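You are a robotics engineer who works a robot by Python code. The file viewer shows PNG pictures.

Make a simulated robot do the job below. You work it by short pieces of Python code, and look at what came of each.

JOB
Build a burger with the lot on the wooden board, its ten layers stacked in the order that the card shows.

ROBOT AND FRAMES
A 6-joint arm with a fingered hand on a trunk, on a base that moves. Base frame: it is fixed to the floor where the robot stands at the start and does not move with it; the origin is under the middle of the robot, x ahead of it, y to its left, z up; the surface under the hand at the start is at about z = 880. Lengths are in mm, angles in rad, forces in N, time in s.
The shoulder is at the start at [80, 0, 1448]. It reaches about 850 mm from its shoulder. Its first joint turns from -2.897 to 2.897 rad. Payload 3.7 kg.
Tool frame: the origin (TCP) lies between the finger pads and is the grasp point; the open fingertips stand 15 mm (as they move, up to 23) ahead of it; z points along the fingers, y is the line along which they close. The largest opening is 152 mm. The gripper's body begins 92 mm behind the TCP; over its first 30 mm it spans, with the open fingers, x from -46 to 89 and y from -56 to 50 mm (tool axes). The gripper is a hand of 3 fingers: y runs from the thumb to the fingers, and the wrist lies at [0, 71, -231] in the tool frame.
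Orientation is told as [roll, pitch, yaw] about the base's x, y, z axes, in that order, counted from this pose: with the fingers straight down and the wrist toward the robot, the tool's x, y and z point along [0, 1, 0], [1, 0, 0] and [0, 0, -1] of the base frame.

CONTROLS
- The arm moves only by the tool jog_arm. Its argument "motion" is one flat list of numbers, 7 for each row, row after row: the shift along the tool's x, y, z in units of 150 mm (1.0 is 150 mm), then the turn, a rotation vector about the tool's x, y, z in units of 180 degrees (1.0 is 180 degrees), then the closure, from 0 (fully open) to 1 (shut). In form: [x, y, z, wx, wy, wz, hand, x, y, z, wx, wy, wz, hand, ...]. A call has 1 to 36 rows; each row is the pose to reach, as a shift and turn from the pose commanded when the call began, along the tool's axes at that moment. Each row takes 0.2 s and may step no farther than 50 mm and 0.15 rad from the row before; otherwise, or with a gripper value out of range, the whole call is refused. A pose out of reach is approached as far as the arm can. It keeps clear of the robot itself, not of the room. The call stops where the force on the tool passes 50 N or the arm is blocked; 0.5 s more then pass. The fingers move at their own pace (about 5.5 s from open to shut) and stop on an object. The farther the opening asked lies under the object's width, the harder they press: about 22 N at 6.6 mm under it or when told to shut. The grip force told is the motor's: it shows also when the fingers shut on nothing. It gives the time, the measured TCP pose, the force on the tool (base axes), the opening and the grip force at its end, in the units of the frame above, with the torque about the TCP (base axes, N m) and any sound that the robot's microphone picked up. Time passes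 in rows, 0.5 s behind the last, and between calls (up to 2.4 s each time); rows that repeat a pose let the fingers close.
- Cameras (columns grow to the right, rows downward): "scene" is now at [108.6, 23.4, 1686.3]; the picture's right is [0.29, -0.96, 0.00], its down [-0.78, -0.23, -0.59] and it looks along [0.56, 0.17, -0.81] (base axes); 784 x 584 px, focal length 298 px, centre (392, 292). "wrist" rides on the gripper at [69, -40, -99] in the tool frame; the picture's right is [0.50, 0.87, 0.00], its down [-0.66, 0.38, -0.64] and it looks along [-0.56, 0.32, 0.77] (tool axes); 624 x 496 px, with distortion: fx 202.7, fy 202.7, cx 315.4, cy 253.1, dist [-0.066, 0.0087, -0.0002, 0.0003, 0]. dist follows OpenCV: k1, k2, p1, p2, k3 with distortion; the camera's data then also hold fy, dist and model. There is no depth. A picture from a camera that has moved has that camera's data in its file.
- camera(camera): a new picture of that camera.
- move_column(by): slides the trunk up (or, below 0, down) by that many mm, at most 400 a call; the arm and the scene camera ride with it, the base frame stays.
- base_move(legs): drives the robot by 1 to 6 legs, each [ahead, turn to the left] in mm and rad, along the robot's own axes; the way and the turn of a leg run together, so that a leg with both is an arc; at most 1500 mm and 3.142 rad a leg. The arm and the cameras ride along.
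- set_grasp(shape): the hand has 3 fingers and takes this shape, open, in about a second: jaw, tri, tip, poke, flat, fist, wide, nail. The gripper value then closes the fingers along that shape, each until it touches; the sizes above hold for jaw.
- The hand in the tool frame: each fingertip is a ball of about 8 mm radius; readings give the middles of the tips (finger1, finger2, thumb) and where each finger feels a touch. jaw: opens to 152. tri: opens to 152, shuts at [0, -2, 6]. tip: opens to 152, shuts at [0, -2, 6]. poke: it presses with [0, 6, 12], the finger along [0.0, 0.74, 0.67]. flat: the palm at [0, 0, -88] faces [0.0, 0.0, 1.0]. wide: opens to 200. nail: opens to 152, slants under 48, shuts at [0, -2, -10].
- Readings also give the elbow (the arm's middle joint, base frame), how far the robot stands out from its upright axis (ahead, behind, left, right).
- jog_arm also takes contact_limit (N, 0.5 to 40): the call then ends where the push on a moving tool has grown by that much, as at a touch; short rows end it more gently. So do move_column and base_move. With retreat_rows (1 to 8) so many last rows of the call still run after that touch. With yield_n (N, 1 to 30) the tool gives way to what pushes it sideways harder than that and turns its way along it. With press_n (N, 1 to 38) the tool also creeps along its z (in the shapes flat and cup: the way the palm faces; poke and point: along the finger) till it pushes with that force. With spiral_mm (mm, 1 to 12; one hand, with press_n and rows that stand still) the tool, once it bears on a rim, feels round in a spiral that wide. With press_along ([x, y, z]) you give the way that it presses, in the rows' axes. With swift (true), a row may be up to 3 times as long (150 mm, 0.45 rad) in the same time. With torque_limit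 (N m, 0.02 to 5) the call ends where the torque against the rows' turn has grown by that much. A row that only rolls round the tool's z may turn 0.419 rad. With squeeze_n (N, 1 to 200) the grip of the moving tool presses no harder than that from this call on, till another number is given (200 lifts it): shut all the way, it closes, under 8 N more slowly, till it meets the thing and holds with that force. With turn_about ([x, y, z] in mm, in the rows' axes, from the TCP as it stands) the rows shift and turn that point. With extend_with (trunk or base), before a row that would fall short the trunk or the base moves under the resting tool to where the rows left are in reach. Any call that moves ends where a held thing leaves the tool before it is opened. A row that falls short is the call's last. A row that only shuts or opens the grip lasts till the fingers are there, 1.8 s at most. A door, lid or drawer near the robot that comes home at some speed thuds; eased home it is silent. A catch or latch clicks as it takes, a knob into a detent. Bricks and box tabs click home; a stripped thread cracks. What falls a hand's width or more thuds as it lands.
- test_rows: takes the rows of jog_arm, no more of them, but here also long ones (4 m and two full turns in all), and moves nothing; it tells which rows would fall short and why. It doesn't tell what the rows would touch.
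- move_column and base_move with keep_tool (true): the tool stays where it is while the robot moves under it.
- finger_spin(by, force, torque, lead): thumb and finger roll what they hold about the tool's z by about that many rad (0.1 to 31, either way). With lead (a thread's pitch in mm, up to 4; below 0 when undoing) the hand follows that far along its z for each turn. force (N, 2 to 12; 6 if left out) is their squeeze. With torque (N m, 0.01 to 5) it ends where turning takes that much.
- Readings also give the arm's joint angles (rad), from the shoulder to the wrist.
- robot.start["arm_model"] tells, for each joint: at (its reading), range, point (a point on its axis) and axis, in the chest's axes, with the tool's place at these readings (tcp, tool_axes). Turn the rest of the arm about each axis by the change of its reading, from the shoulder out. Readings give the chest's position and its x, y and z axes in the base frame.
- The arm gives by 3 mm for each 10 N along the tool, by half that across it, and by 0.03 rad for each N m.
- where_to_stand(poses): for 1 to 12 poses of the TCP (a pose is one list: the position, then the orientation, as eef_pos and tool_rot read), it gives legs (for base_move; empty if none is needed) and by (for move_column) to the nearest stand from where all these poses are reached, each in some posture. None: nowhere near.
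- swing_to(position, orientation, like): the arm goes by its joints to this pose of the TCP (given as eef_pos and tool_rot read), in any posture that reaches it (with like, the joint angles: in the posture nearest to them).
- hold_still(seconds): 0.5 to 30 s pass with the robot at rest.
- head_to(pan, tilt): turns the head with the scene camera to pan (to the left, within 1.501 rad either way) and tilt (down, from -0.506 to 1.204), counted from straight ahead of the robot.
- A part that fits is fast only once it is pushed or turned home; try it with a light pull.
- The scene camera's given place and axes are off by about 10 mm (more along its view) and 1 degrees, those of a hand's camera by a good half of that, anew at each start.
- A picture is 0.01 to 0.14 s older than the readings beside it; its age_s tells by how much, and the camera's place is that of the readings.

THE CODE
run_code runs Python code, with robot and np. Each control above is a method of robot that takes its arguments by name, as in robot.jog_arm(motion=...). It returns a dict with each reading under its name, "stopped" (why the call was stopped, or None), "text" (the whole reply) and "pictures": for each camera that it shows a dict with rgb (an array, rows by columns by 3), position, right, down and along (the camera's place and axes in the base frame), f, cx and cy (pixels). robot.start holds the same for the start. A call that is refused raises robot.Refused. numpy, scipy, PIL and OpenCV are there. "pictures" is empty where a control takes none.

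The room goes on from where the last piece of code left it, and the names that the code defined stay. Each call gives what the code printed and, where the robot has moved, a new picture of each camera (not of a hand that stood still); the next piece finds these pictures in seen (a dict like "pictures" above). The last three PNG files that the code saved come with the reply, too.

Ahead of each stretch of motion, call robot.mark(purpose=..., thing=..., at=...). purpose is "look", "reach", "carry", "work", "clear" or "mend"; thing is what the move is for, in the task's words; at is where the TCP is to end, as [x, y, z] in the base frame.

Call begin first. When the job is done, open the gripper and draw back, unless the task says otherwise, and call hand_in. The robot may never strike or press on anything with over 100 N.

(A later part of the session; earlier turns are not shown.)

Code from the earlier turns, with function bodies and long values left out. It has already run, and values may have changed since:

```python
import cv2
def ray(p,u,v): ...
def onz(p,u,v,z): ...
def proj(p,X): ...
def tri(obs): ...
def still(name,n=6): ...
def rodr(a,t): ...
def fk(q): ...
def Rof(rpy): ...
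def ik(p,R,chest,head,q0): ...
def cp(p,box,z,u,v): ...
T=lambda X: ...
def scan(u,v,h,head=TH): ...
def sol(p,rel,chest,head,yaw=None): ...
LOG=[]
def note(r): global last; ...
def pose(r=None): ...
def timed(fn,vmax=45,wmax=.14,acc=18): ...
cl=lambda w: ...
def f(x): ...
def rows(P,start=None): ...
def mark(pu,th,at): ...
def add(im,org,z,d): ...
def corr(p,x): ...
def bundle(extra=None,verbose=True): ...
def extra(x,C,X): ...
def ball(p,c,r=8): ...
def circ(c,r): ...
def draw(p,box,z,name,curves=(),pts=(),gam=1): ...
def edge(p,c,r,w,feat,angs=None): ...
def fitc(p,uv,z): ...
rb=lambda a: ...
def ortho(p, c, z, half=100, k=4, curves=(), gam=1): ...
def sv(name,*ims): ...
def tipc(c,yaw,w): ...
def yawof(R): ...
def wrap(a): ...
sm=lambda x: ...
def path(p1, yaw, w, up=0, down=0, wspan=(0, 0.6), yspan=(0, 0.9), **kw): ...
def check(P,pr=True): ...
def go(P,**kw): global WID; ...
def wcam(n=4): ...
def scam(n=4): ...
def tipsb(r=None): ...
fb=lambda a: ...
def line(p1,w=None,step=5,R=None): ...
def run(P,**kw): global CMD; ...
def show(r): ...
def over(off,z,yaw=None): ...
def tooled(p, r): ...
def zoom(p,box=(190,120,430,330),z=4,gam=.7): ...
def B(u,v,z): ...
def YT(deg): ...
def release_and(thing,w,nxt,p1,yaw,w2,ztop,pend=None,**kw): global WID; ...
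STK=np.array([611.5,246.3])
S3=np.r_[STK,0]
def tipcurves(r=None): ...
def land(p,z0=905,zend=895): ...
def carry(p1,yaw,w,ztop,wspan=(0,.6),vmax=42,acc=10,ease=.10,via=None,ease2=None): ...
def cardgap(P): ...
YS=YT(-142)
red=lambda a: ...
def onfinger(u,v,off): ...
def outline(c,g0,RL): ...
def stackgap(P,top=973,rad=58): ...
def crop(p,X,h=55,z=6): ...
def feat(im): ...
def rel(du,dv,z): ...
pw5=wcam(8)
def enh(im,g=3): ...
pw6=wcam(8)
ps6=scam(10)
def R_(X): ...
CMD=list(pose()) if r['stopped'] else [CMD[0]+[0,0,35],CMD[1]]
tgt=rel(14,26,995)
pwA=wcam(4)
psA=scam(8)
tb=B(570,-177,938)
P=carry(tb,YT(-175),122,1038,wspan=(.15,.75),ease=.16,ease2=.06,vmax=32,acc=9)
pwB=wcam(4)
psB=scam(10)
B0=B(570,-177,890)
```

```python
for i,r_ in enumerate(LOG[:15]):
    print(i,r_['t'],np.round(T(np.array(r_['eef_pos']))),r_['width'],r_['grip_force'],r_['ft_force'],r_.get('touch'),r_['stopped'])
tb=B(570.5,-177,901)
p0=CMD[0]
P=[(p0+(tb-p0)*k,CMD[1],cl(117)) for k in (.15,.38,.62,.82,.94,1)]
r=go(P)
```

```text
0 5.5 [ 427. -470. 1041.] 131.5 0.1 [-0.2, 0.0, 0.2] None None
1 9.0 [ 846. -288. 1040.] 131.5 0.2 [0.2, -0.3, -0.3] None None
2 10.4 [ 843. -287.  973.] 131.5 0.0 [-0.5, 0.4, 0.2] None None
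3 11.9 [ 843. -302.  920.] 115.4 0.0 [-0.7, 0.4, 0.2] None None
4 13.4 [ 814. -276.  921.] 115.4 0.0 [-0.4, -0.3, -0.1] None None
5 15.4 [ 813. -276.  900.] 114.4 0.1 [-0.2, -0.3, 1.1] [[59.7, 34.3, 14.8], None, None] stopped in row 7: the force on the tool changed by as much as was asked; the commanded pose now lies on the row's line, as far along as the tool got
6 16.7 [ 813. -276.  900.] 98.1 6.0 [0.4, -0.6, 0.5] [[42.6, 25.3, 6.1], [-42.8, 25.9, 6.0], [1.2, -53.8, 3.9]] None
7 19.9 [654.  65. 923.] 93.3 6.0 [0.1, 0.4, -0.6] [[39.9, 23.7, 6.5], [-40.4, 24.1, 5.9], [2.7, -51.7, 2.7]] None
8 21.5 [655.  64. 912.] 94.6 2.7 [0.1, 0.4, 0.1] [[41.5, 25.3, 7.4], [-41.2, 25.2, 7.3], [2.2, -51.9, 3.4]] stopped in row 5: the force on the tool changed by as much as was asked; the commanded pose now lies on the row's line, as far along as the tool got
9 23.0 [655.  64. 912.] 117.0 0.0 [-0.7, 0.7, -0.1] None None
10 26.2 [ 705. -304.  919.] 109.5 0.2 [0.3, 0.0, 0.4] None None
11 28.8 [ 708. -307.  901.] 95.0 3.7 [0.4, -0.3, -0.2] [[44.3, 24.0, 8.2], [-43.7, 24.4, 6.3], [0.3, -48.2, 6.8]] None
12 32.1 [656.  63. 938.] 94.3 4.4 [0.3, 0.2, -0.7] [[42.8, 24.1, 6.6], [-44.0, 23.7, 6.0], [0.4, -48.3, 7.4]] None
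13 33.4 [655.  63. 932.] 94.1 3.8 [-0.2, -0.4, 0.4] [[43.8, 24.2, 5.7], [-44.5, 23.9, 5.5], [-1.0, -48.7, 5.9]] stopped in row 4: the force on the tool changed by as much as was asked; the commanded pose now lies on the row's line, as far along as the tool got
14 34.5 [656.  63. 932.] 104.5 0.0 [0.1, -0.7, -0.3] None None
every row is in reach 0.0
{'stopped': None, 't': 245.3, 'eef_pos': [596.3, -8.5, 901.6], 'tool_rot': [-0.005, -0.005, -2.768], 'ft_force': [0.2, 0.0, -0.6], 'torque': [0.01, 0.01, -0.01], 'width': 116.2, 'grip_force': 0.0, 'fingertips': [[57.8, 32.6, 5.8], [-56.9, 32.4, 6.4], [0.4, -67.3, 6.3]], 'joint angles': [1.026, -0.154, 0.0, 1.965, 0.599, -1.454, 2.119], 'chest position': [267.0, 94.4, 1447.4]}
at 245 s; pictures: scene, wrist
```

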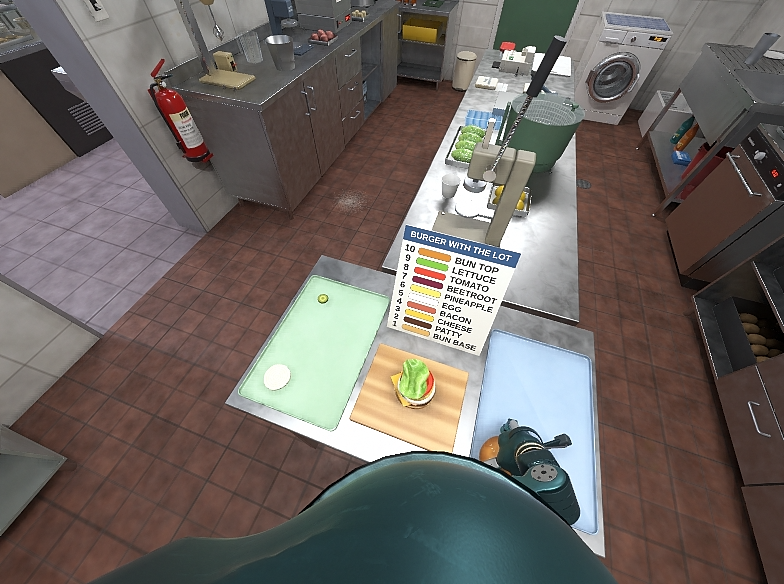

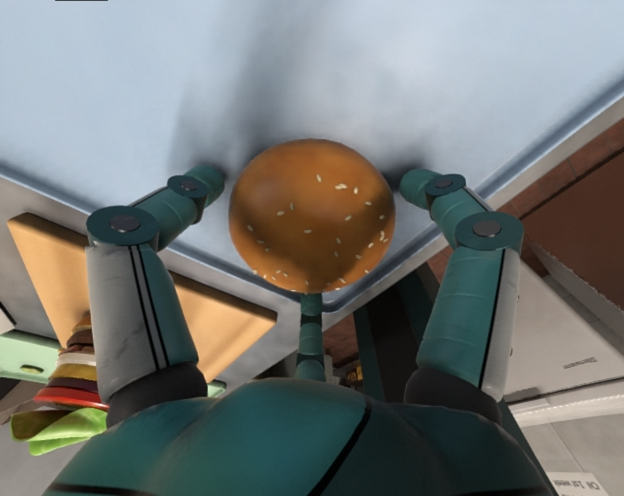

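```python
p=CMD[0]-[0,0,.8]
r=go([(p,CMD[1],cl(w)) for w in (110,104,98,90,85)],squeeze_n=3.5)
pwC=wcam(8)
def persp(p,X,half=75,k=7):
    o=p['position'];d=X-o;D=np.linalg.norm(d);d/=D;e1=np.cross(d,[0,0,1]);e1/=np.linalg.norm(e1);e2=np.cross(d,e1)
    n=2*half*k;a=(np.arange(n)+.5)/k-half;A,Bq=np.meshgrid(a,a)
    uv=proj(p,X+A.ravel()[:,None]*e1+Bq.ravel()[:,None]*e2).astype(np.float32)
    return cv2.remap(p['rgb'],uv[:,0].reshape(n,n),uv[:,1].reshape(n,n),cv2.INTER_CUBIC)
sv('a.png',(255*(persp(pwC,np.r_[STK,965])/255.)**.7).astype(np.uint8))
```

```text
every row is in reach 0.0
{'stopped': None, 't': 246.9, 'eef_pos': [596.3, -8.6, 901.7], 'tool_rot': [-0.005, -0.003, -2.768], 'ft_force': [-0.2, 1.2, -0.1], 'mean force': [-0.24, -0.04, 0.27], 'torque': [0.0, -0.03, -0.01], 'width': 100.4, 'grip_force': 3.7, 'fingertips': [[49.8, 29.4, 5.9], [-49.5, 28.3, 5.7], [-0.2, -59.6, 5.5]], 'touch': [[46.3, 25.4, 7.0], [-43.2, 25.0, 6.0], [-0.5, -52.3, 7.2]], 'joint angles': [1.026, -0.154, 0.0, 1.965, 0.6, -1.454, 2.117], 'chest position': [267.1, 94.4, 1447.4]}
at 247 s; pictures: scene, wrist, a.png
```

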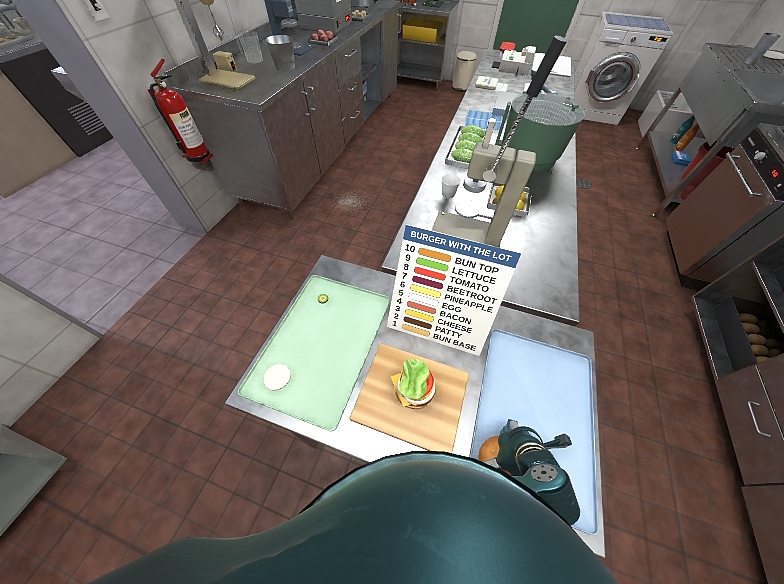

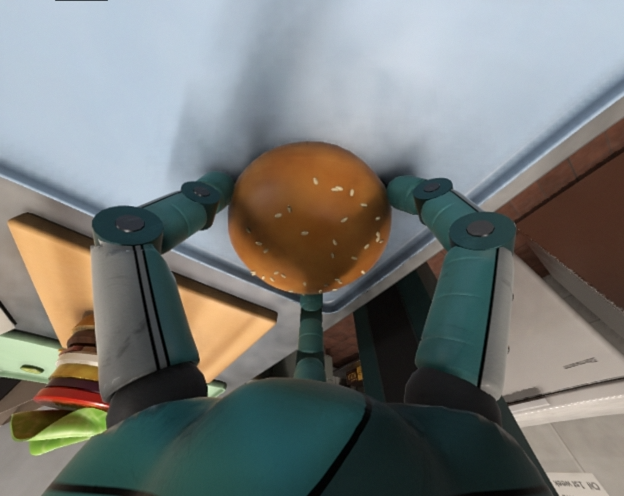

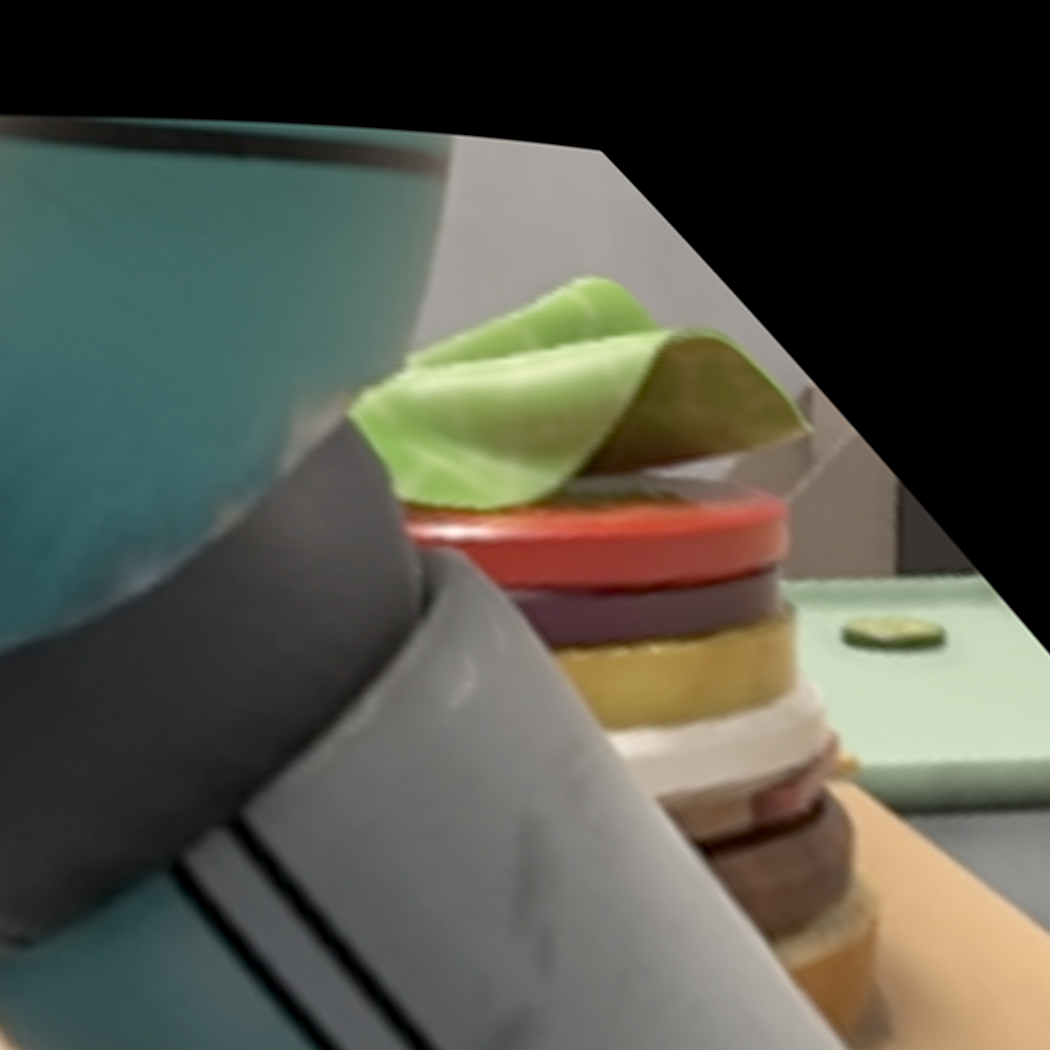

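```python
tgt=over((0.5,-0.4),1026)
P=carry(tgt,YS,85,1040,vmax=34,acc=7,ease=.16,ease2=0.0)
print([tuple(int(x) for x in R_(p)) for p,_,_ in P]);print(cardgap([(p,R,cl(105)) for p,R,c in P]))
mark('carry','bun top',over((0.5,-0.4),994))
r=go(P)
pwD=wcam(3);psD=scam(6)
sv('a.png',zoom(pwD,(190,90,440,310),5,.6))
sv('b.png',crop(psD,np.r_[STK,990],45,10))
```

```text
[(-85, -240, 905), (-85, -240, 918), (-85, -240, 937), (-85, -240, 964), (-85, -240, 997), (-77, -233, 1029), (-58, -209, 1040), (-39, -181, 1040), (-23, -151, 1040), (-12, -119, 1040), (-3, -87, 1039), (0, -55, 1038), (1, -30, 1036), (0, -12, 1033), (0, -2, 1029), (0, 0, 1026)]
[185. 188. 194. 203. 215. 216. 195. 172. 158. 148. 142. 139. 138. 136. 134. 133.]
every row is in reach 0.0
{'stopped': None, 't': 250.6, 'eef_pos': [608.2, 246.1, 1025.2], 'tool_rot': [-0.002, 0.002, -2.193], 'ft_force': [1.3, -0.4, -0.5], 'torque': [0.0, 0.03, 0.0], 'width': 98.3, 'grip_force': 3.6, 'fingertips': [[48.7, 27.8, 5.6], [-49.5, 28.3, 5.7], [0.0, -57.5, 6.3]], 'touch': [[43.4, 24.1, 7.0], [-42.9, 24.8, 7.0], [0.3, -51.0, 7.1]], 'joint angles': [0.047, -0.045, 0.0, 2.365, 0.414, -1.719, 2.672], 'chest position': [267.0, 94.3, 1447.4]}
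at 251 s; pictures: scene, wrist, a.png, b.png
```

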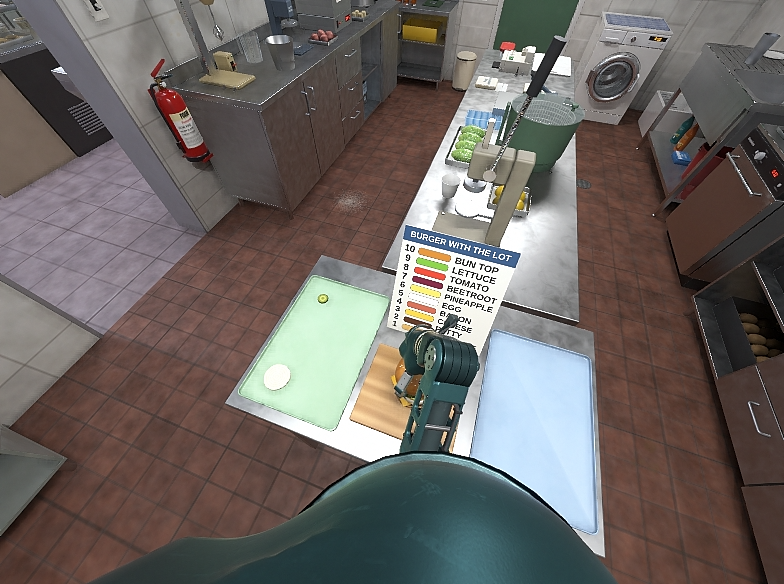

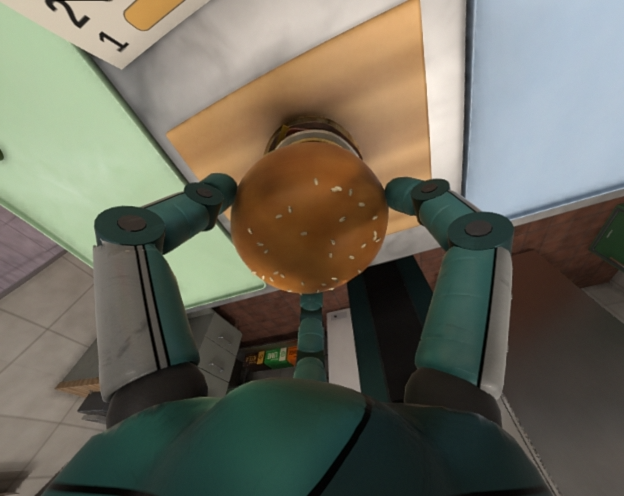

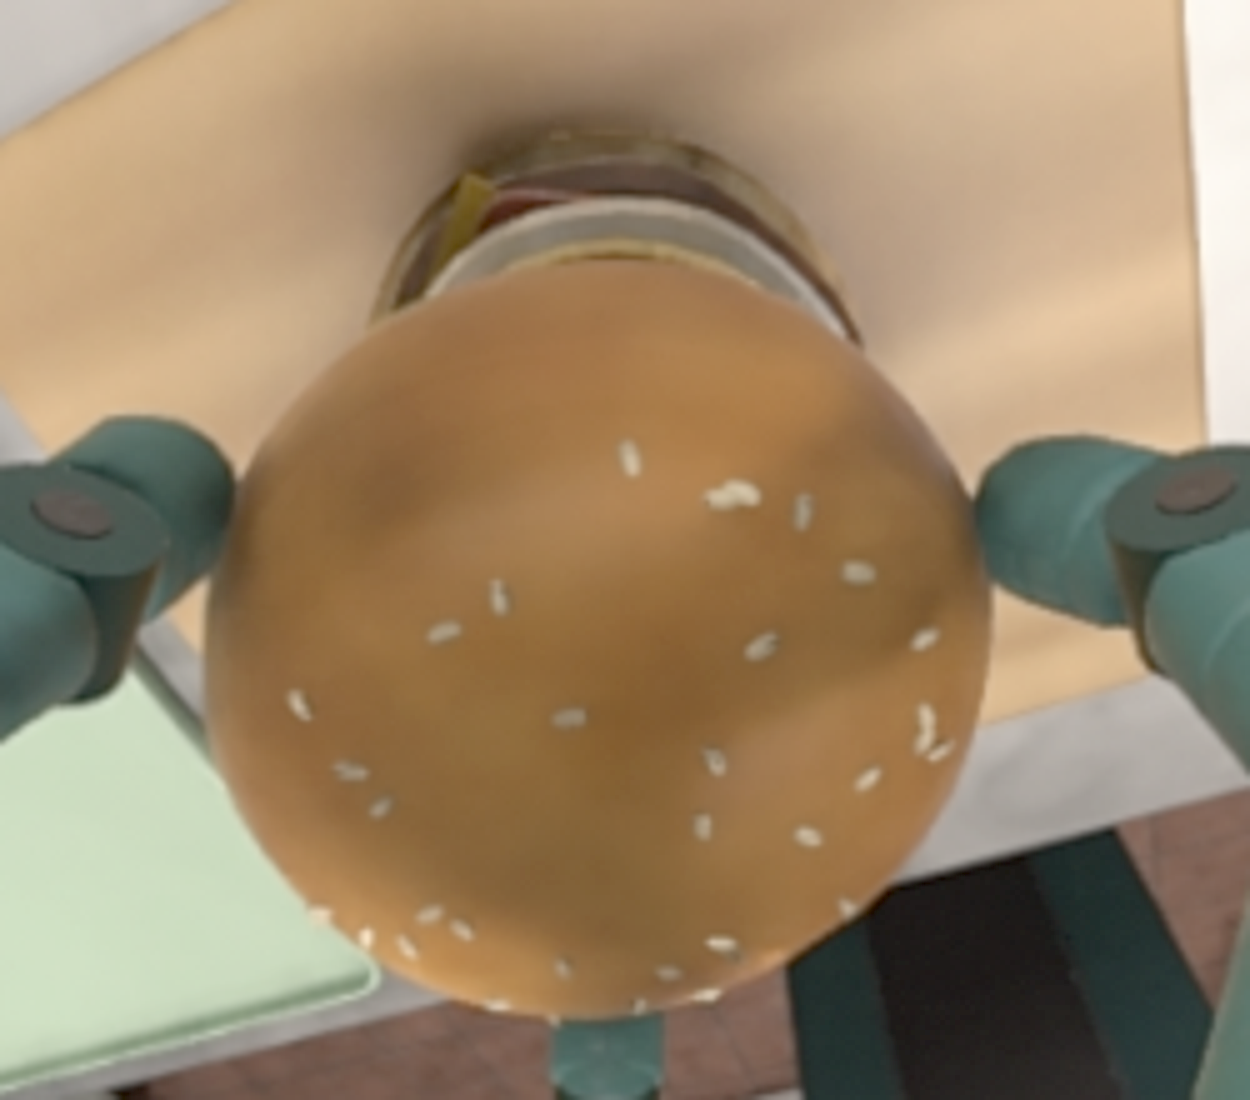

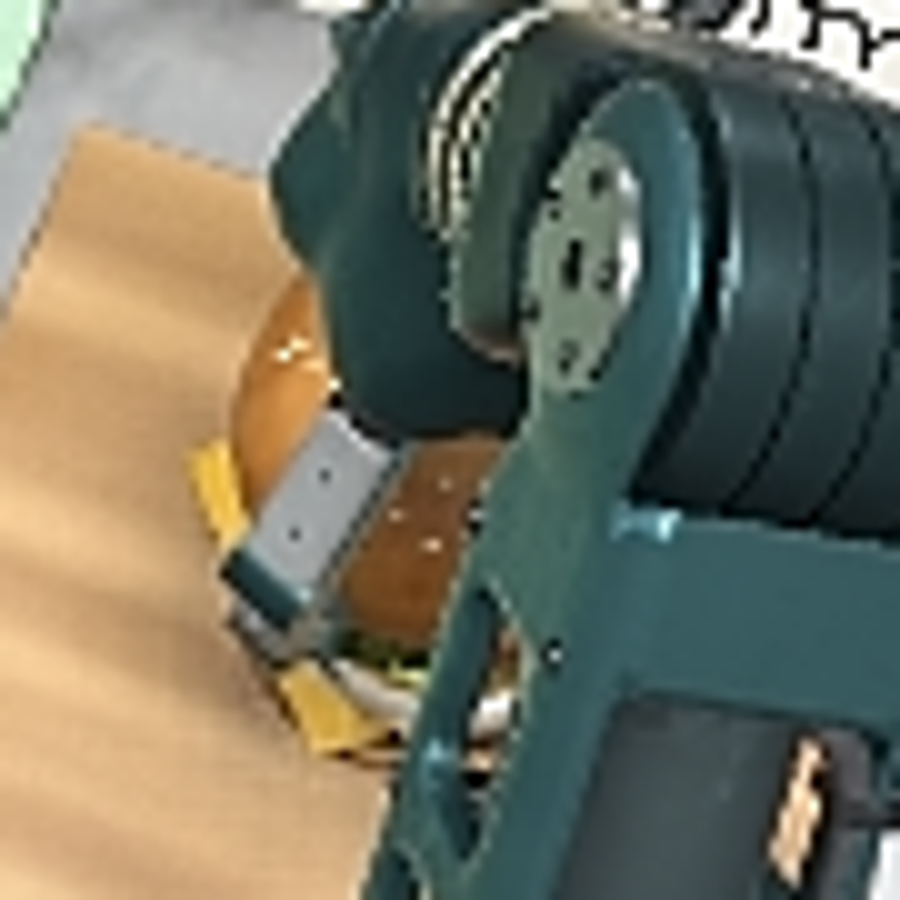

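```python
off=tgt-pose()[0];print(off,CMD[0])
p0=CMD[0];xy=p0[:2]+off[:2]*.9
P=[(np.r_[p0[:2]+(xy-p0[:2])*min(1,(i+1)/2),z],CMD[1],cl(85)) for i,z in enumerate((1022,1018,1014,1010,1006,1003,1000,997,994.5,992,990))]
r=go(P,contact_limit=2.0)
print(r['text'])
pwD=wcam(3);psD=scam(6)
sv('a.png',zoom(pwD,(190,90,440,310),5,.6))
sv('b.png',crop(psD,np.r_[STK,990],45,10))
```

```text
[2.661 0.166 0.8  ] [ 610.861  246.266 1026.   ]
every row is in reach 0.0
{'stopped': "stopped in row 11: the force on the tool changed by as much as was asked; the commanded pose now lies on the row's line, as far along as the tool got", 't': 253.3, 'eef_pos': [610.9, 246.0, 995.7], 'tool_rot': [-0.002, 0.002, -2.193], 'ft_force': [0.4, -0.9, 1.0], 'torque': [0.02, 0.01, -0.02], 'width': 97.8, 'grip_force': 3.2, 'fingertips': [[48.7, 27.8, 5.6], [-47.5, 28.7, 6.0], [0.0, -57.5, 6.3]], 'touch': [[44.3, 24.6, 7.0], [-41.3, 23.8, 7.1], [0.3, -51.2, 7.2]], 'joint angles': [0.049, -0.094, 0.0, 2.278, 0.41, -1.595, 2.618], 'chest position': [267.0, 94.6, 1447.4]}
t: 253.3
eef_pos: [610.9, 246.0, 995.7]
tool_rot: [-0.002, 0.002, -2.193]
ft_force: [0.4, -0.9, 1.0]
torque: [0.02, 0.01, -0.02]
width: 97.8
grip_force: 3.2
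shape: jaw
fingertips: [[48.7, 27.8, 5.6], [-47.5, 28.7, 6.0], [0.0, -57.5, 6.3]]
touch: [[44.3, 24.6, 7.0], [-41.3, 23.8, 7.1], [0.3, -51.2, 7.2]]
joint angles: [0.049, -0.094, 0.0, 2.278, 0.41, -1.595, 2.618]
elbow: [343.2, 119.0, 1105.7]
joints allow a turn about the tool's z of: [0.349, -0.698]
trunk travel left (down, up): [-807.0, 33.0]
robot x, y, heading: [267.7, 90.9, 0.335]
stands out: [476.0, 268.0, 304.0, 304.0]
chest position: [267.0, 94.6, 1447.4]
chest axes: [[0.9437, 0.3308, 0.0], [-0.3308, 0.9437, -0.0001], [0.0, 0.0001, 1.0]]
head pan, tilt: [0.29, 0.944]
stopped in row 11: the force on the tool changed by as much as was asked; the commanded pose now lies on the row's line, as far along as the tool got
at 254 s; pictures: scene, wrist, a.png, b.png
```

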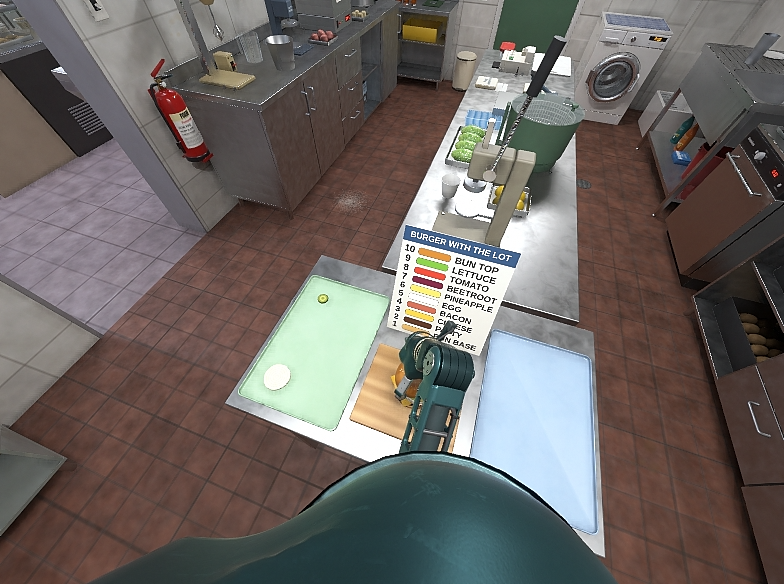

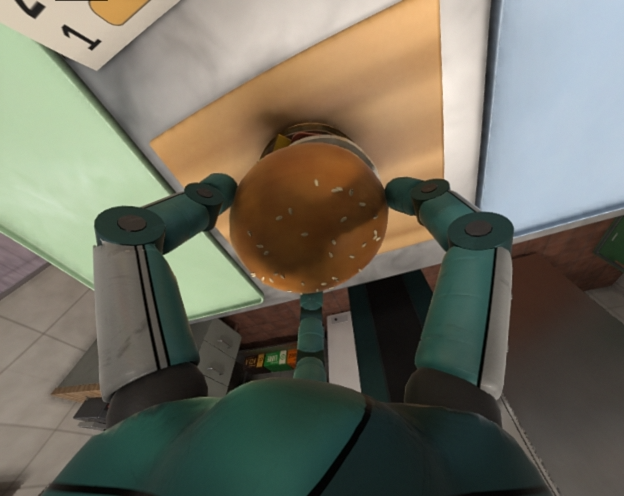

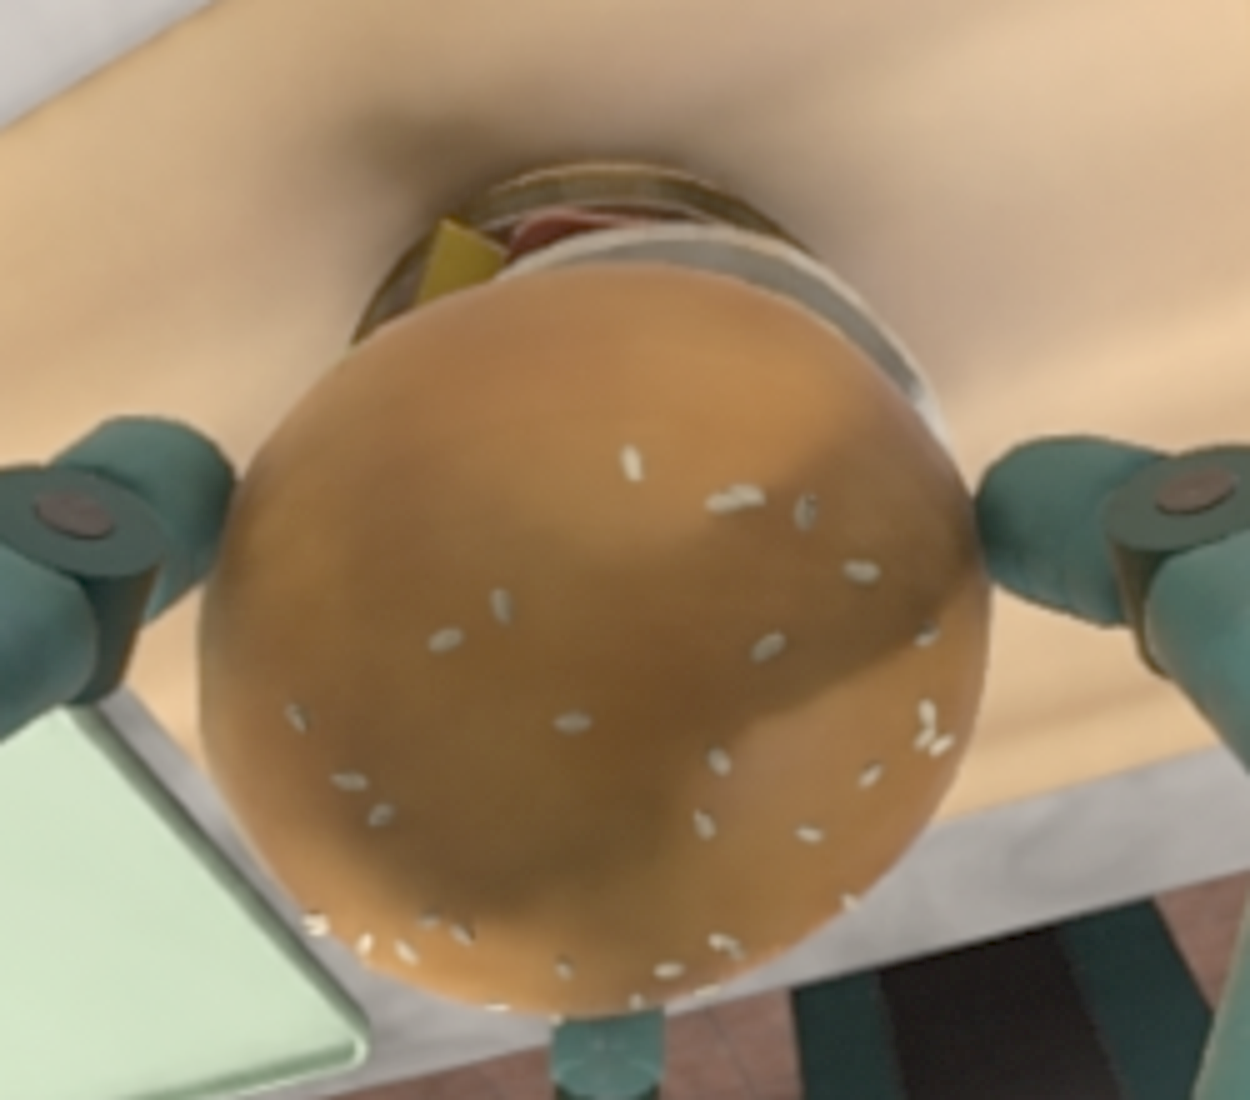

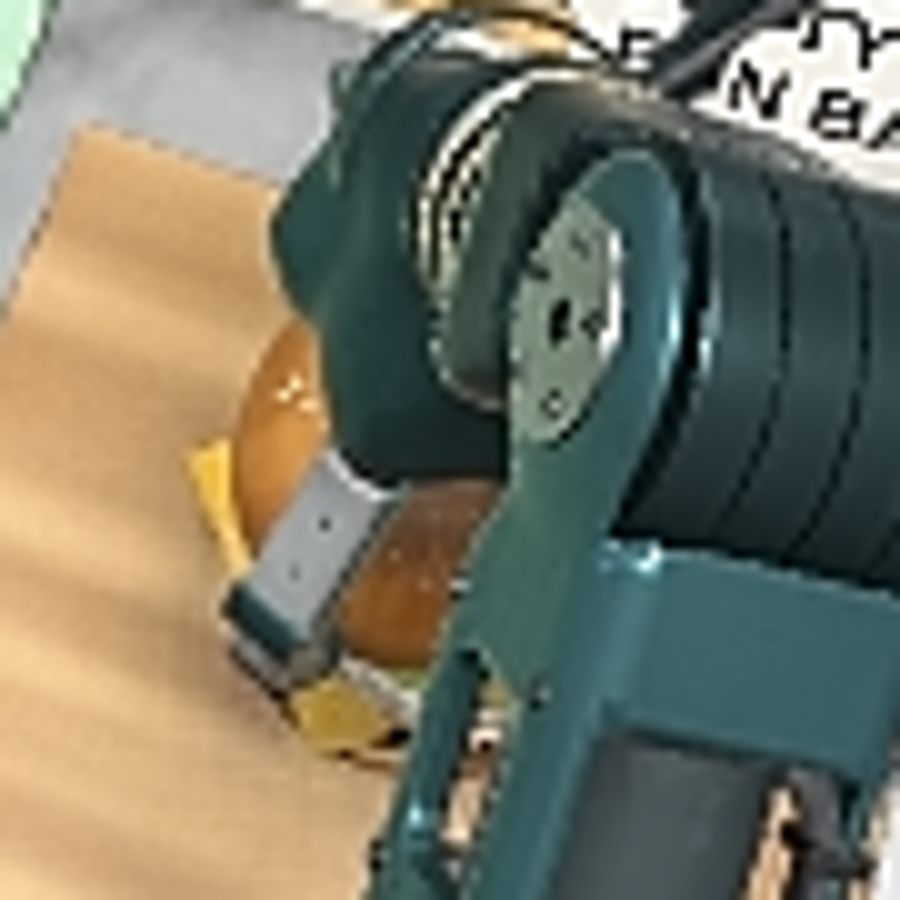

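```python
pwD=wcam(8);psD=scam(12)
cv=lambda z,r_:[circ(np.r_[STK,z],r_)]
sv('a.png',ortho(pwD,S3,944,75,5,cv(944,47),gam=.55),ortho(pw5,S3,944,75,5,cv(944,47),gam=.7))
sv('b.png',ortho(psD,S3,944,75,5,cv(944,47),gam=.7),ortho(psB,S3,944,75,5,cv(944,47),gam=1))
sv('c.png',zoom(pwD,(245,110,395,190),10,.5))
```

```text
at 254 s; pictures: a.png, b.png, c.png
```

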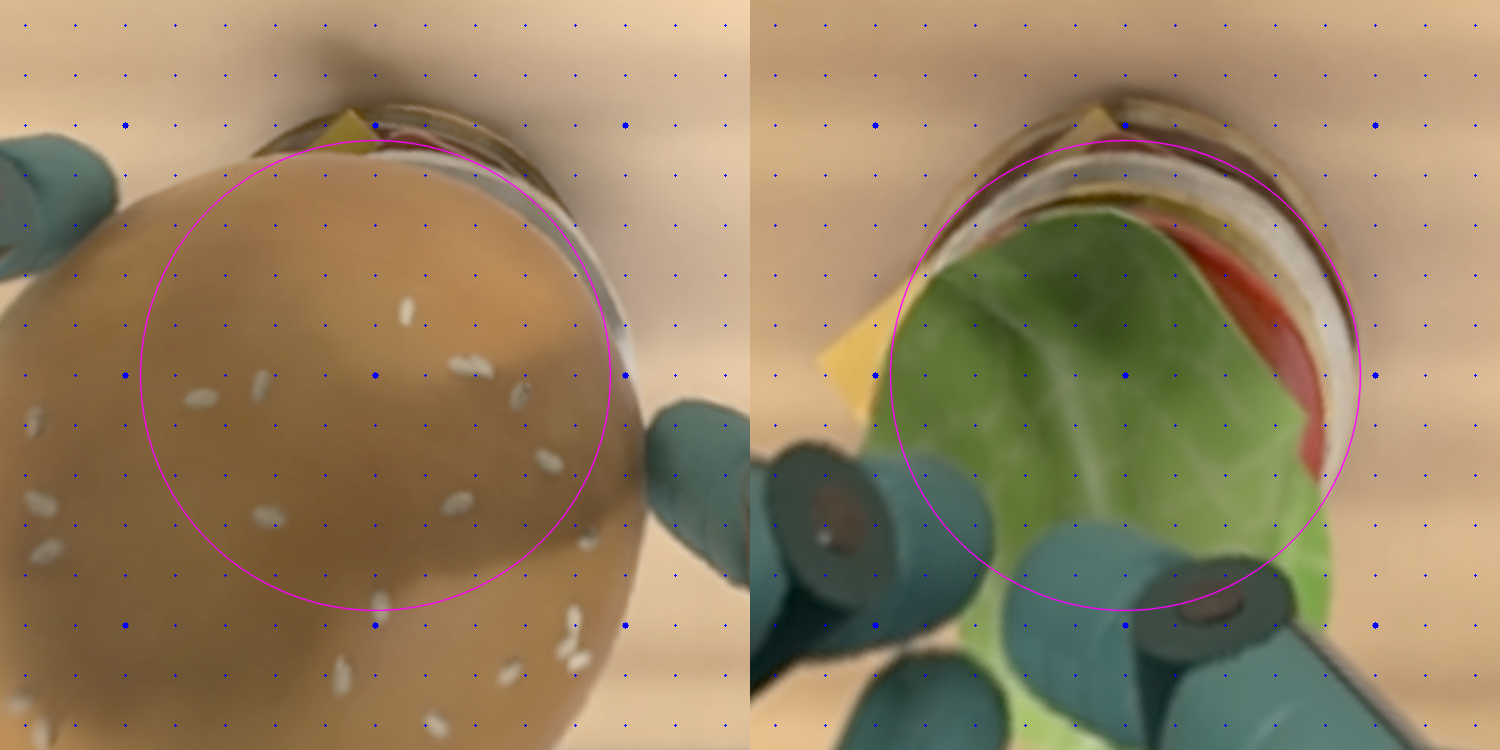

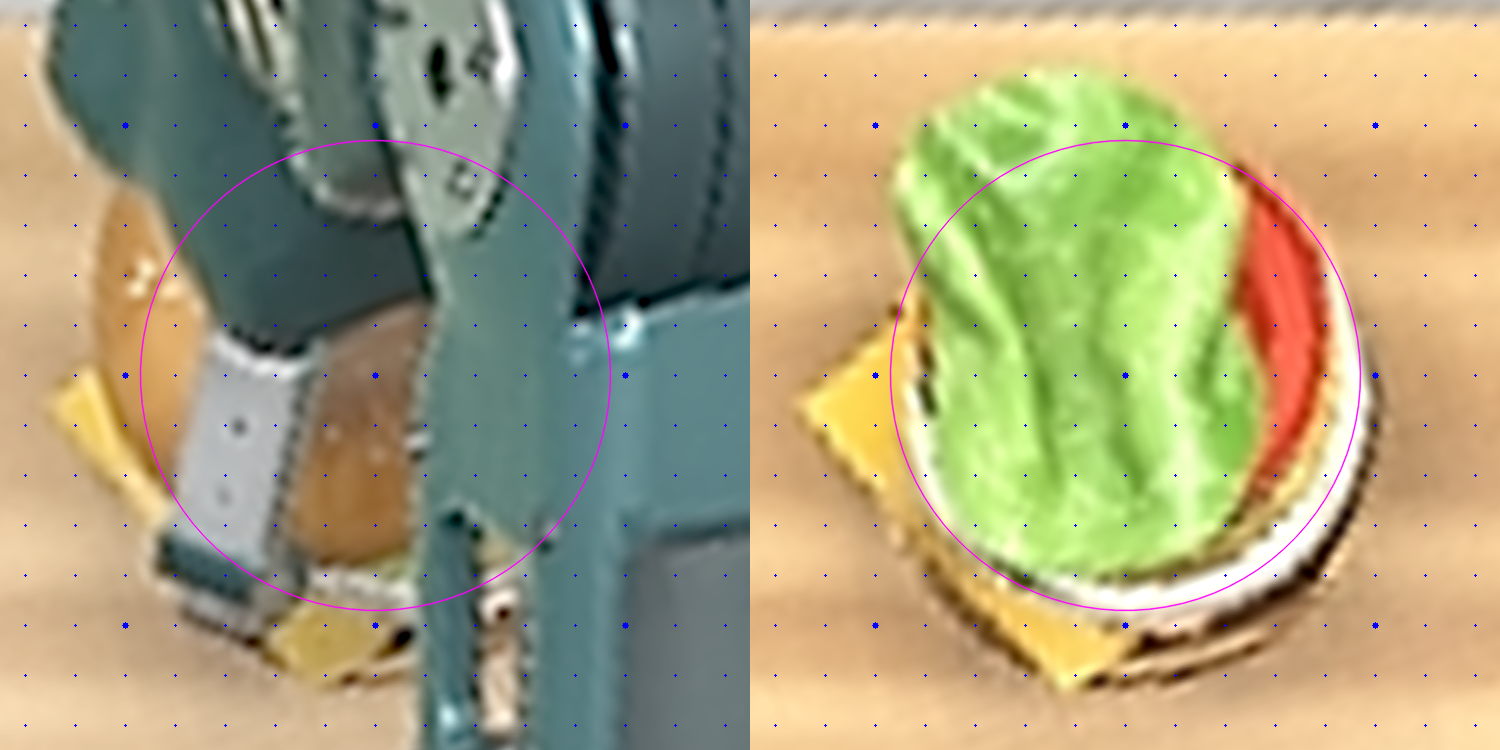

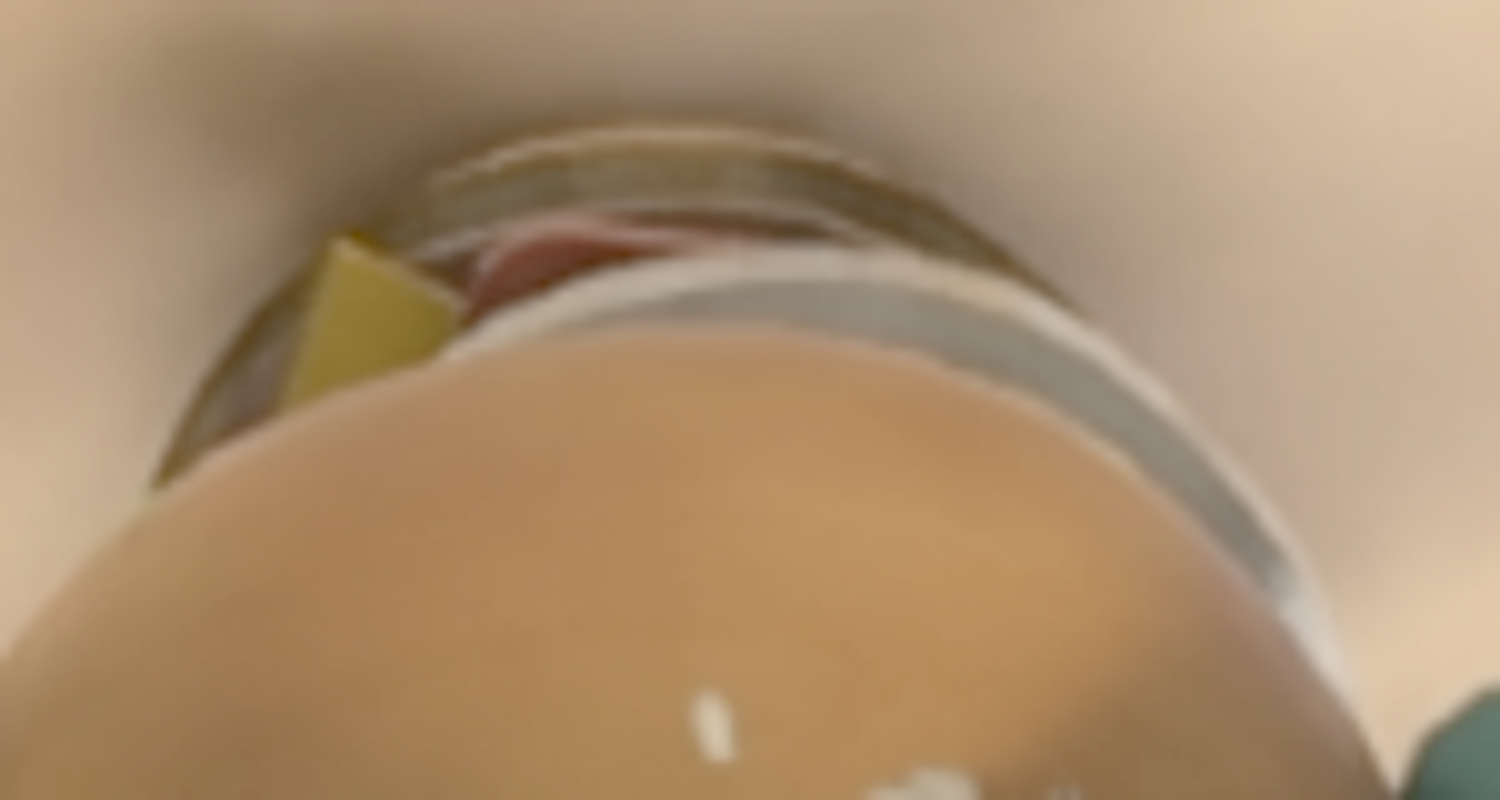

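```python
mark('clear','bun top',CMD[0])
r=go([(CMD[0],CMD[1],cl(w)) for w in (100,104,108,113,118)])
pwE=wcam(6);psE=scam(10)
sv('a.png',zoom(pwE,(190,90,440,310),5,.6))
sv('b.png',crop(psE,np.r_[STK,990],45,10))
```

```text
every row is in reach 0.0
{'stopped': None, 't': 255.8, 'eef_pos': [610.9, 245.9, 995.6], 'tool_rot': [-0.002, 0.002, -2.193], 'ft_force': [0.4, 1.0, -0.4], 'mean force': [-0.02, -0.04, -0.06], 'torque': [-0.02, 0.04, 0.0], 'width': 116.6, 'grip_force': 0.1, 'fingertips': [[57.9, 33.4, 5.8], [-57.3, 34.1, 7.1], [-0.1, -66.8, 5.8]], 'joint angles': [0.049, -0.094, 0.0, 2.278, 0.408, -1.595, 2.618], 'chest position': [267.0, 94.5, 1447.4]}
at 256 s; pictures: scene, wrist, a.png, b.png
```

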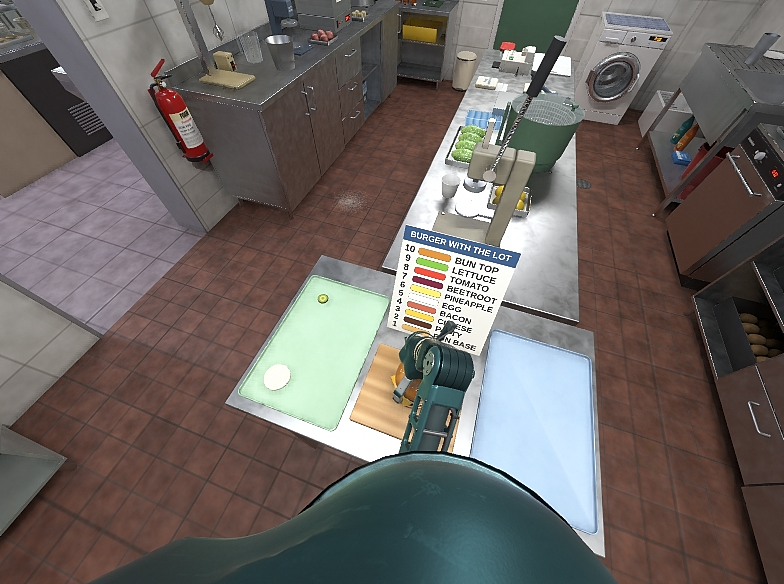

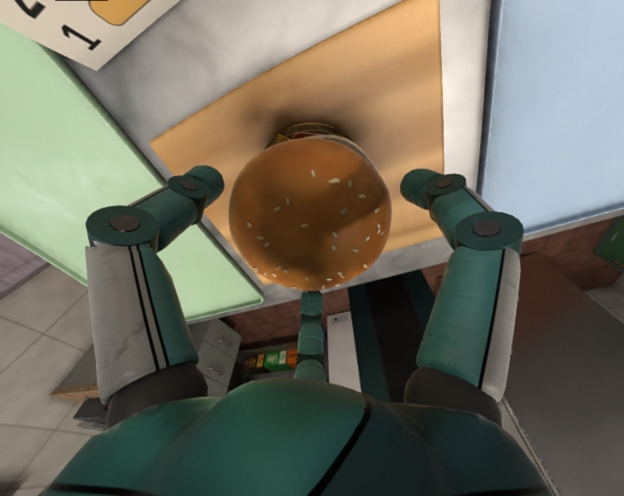

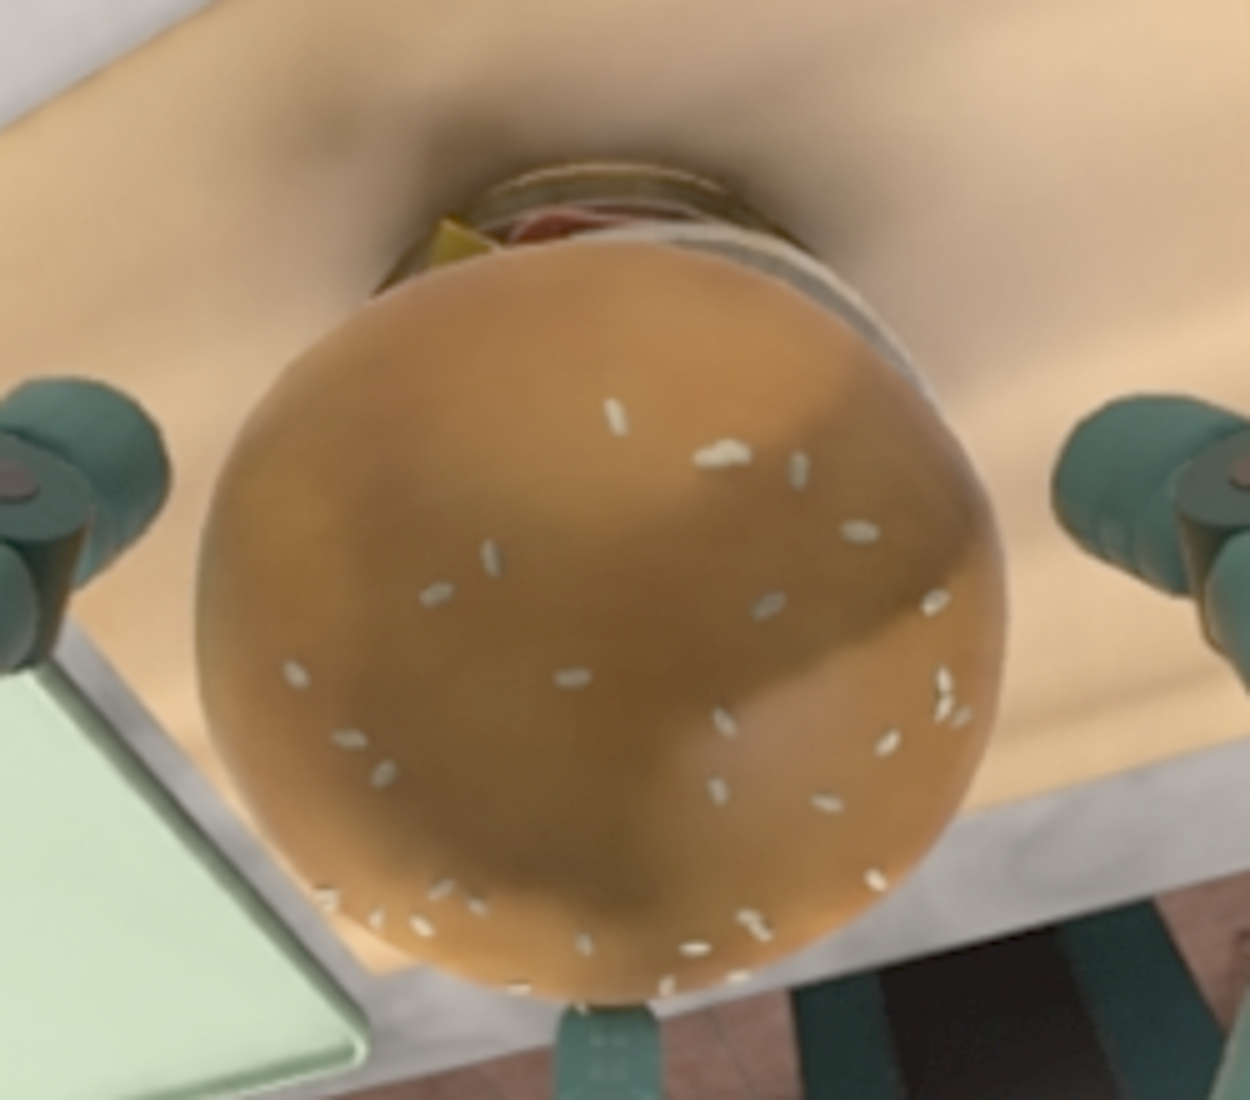

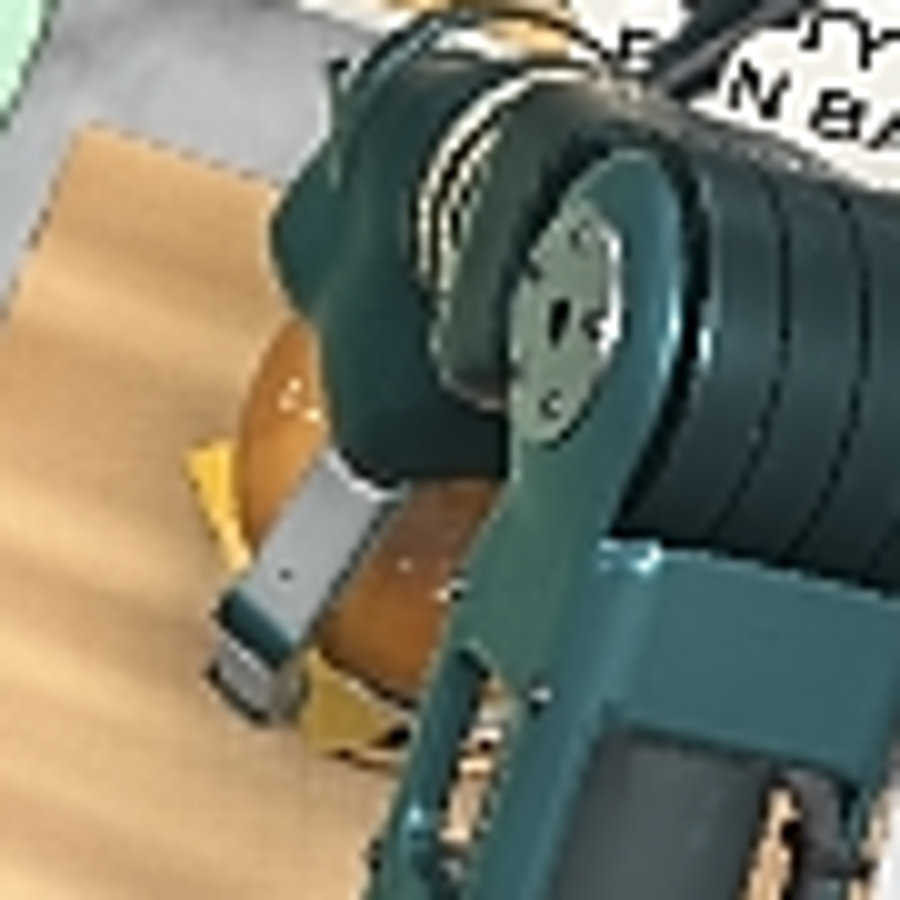

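```python
p_now,R_now=pose()
def campose(p,R):
    q=dict(pwE);q['position']=p+R@R_now.T@(pwE['position']-p_now)
    for k in('right','down','along'):q[k]=R@R_now.T@pwE[k]
    return q
pts=np.vstack([circ(np.r_[STK,z],r_) for z,r_ in((896,52),(980,52),(1015,15))])
for (u,v,z,y) in ((640,-160,960,-175),(640,-160,960,-185),(660,-160,960,-175),(680,-170,955,-175),(620,-170,960,-190),(700,-170,955,-175)):
    q=campose(B(u,v,z),Rof([0,0,YT(y)]));uv=proj(q,pts);print((u,v,z,y),uv.min(0).round(),uv.max(0).round(),R_(q['position']))
```

```text
(640, -160, 960, -175) [139. 284.] [251. 408.] [  25.4 -284.6 1059.6]
(640, -160, 960, -185) [177. 296.] [275. 415.] [  14.2 -290.9 1059.6]
(660, -160, 960, -175) [159. 290.] [264. 412.] [  45.4 -284.6 1059.6]
(680, -170, 955, -175) [174. 303.] [272. 421.] [  65.4 -294.6 1054.6]
(620, -170, 960, -190) [177. 301.] [273. 416.] [ -11.7 -303.3 1059.6]
(700, -170, 955, -175) [191. 308.] [283. 424.] [  85.4 -294.6 1054.6]
at 256 s; pictures: none, as the robot has not moved
```

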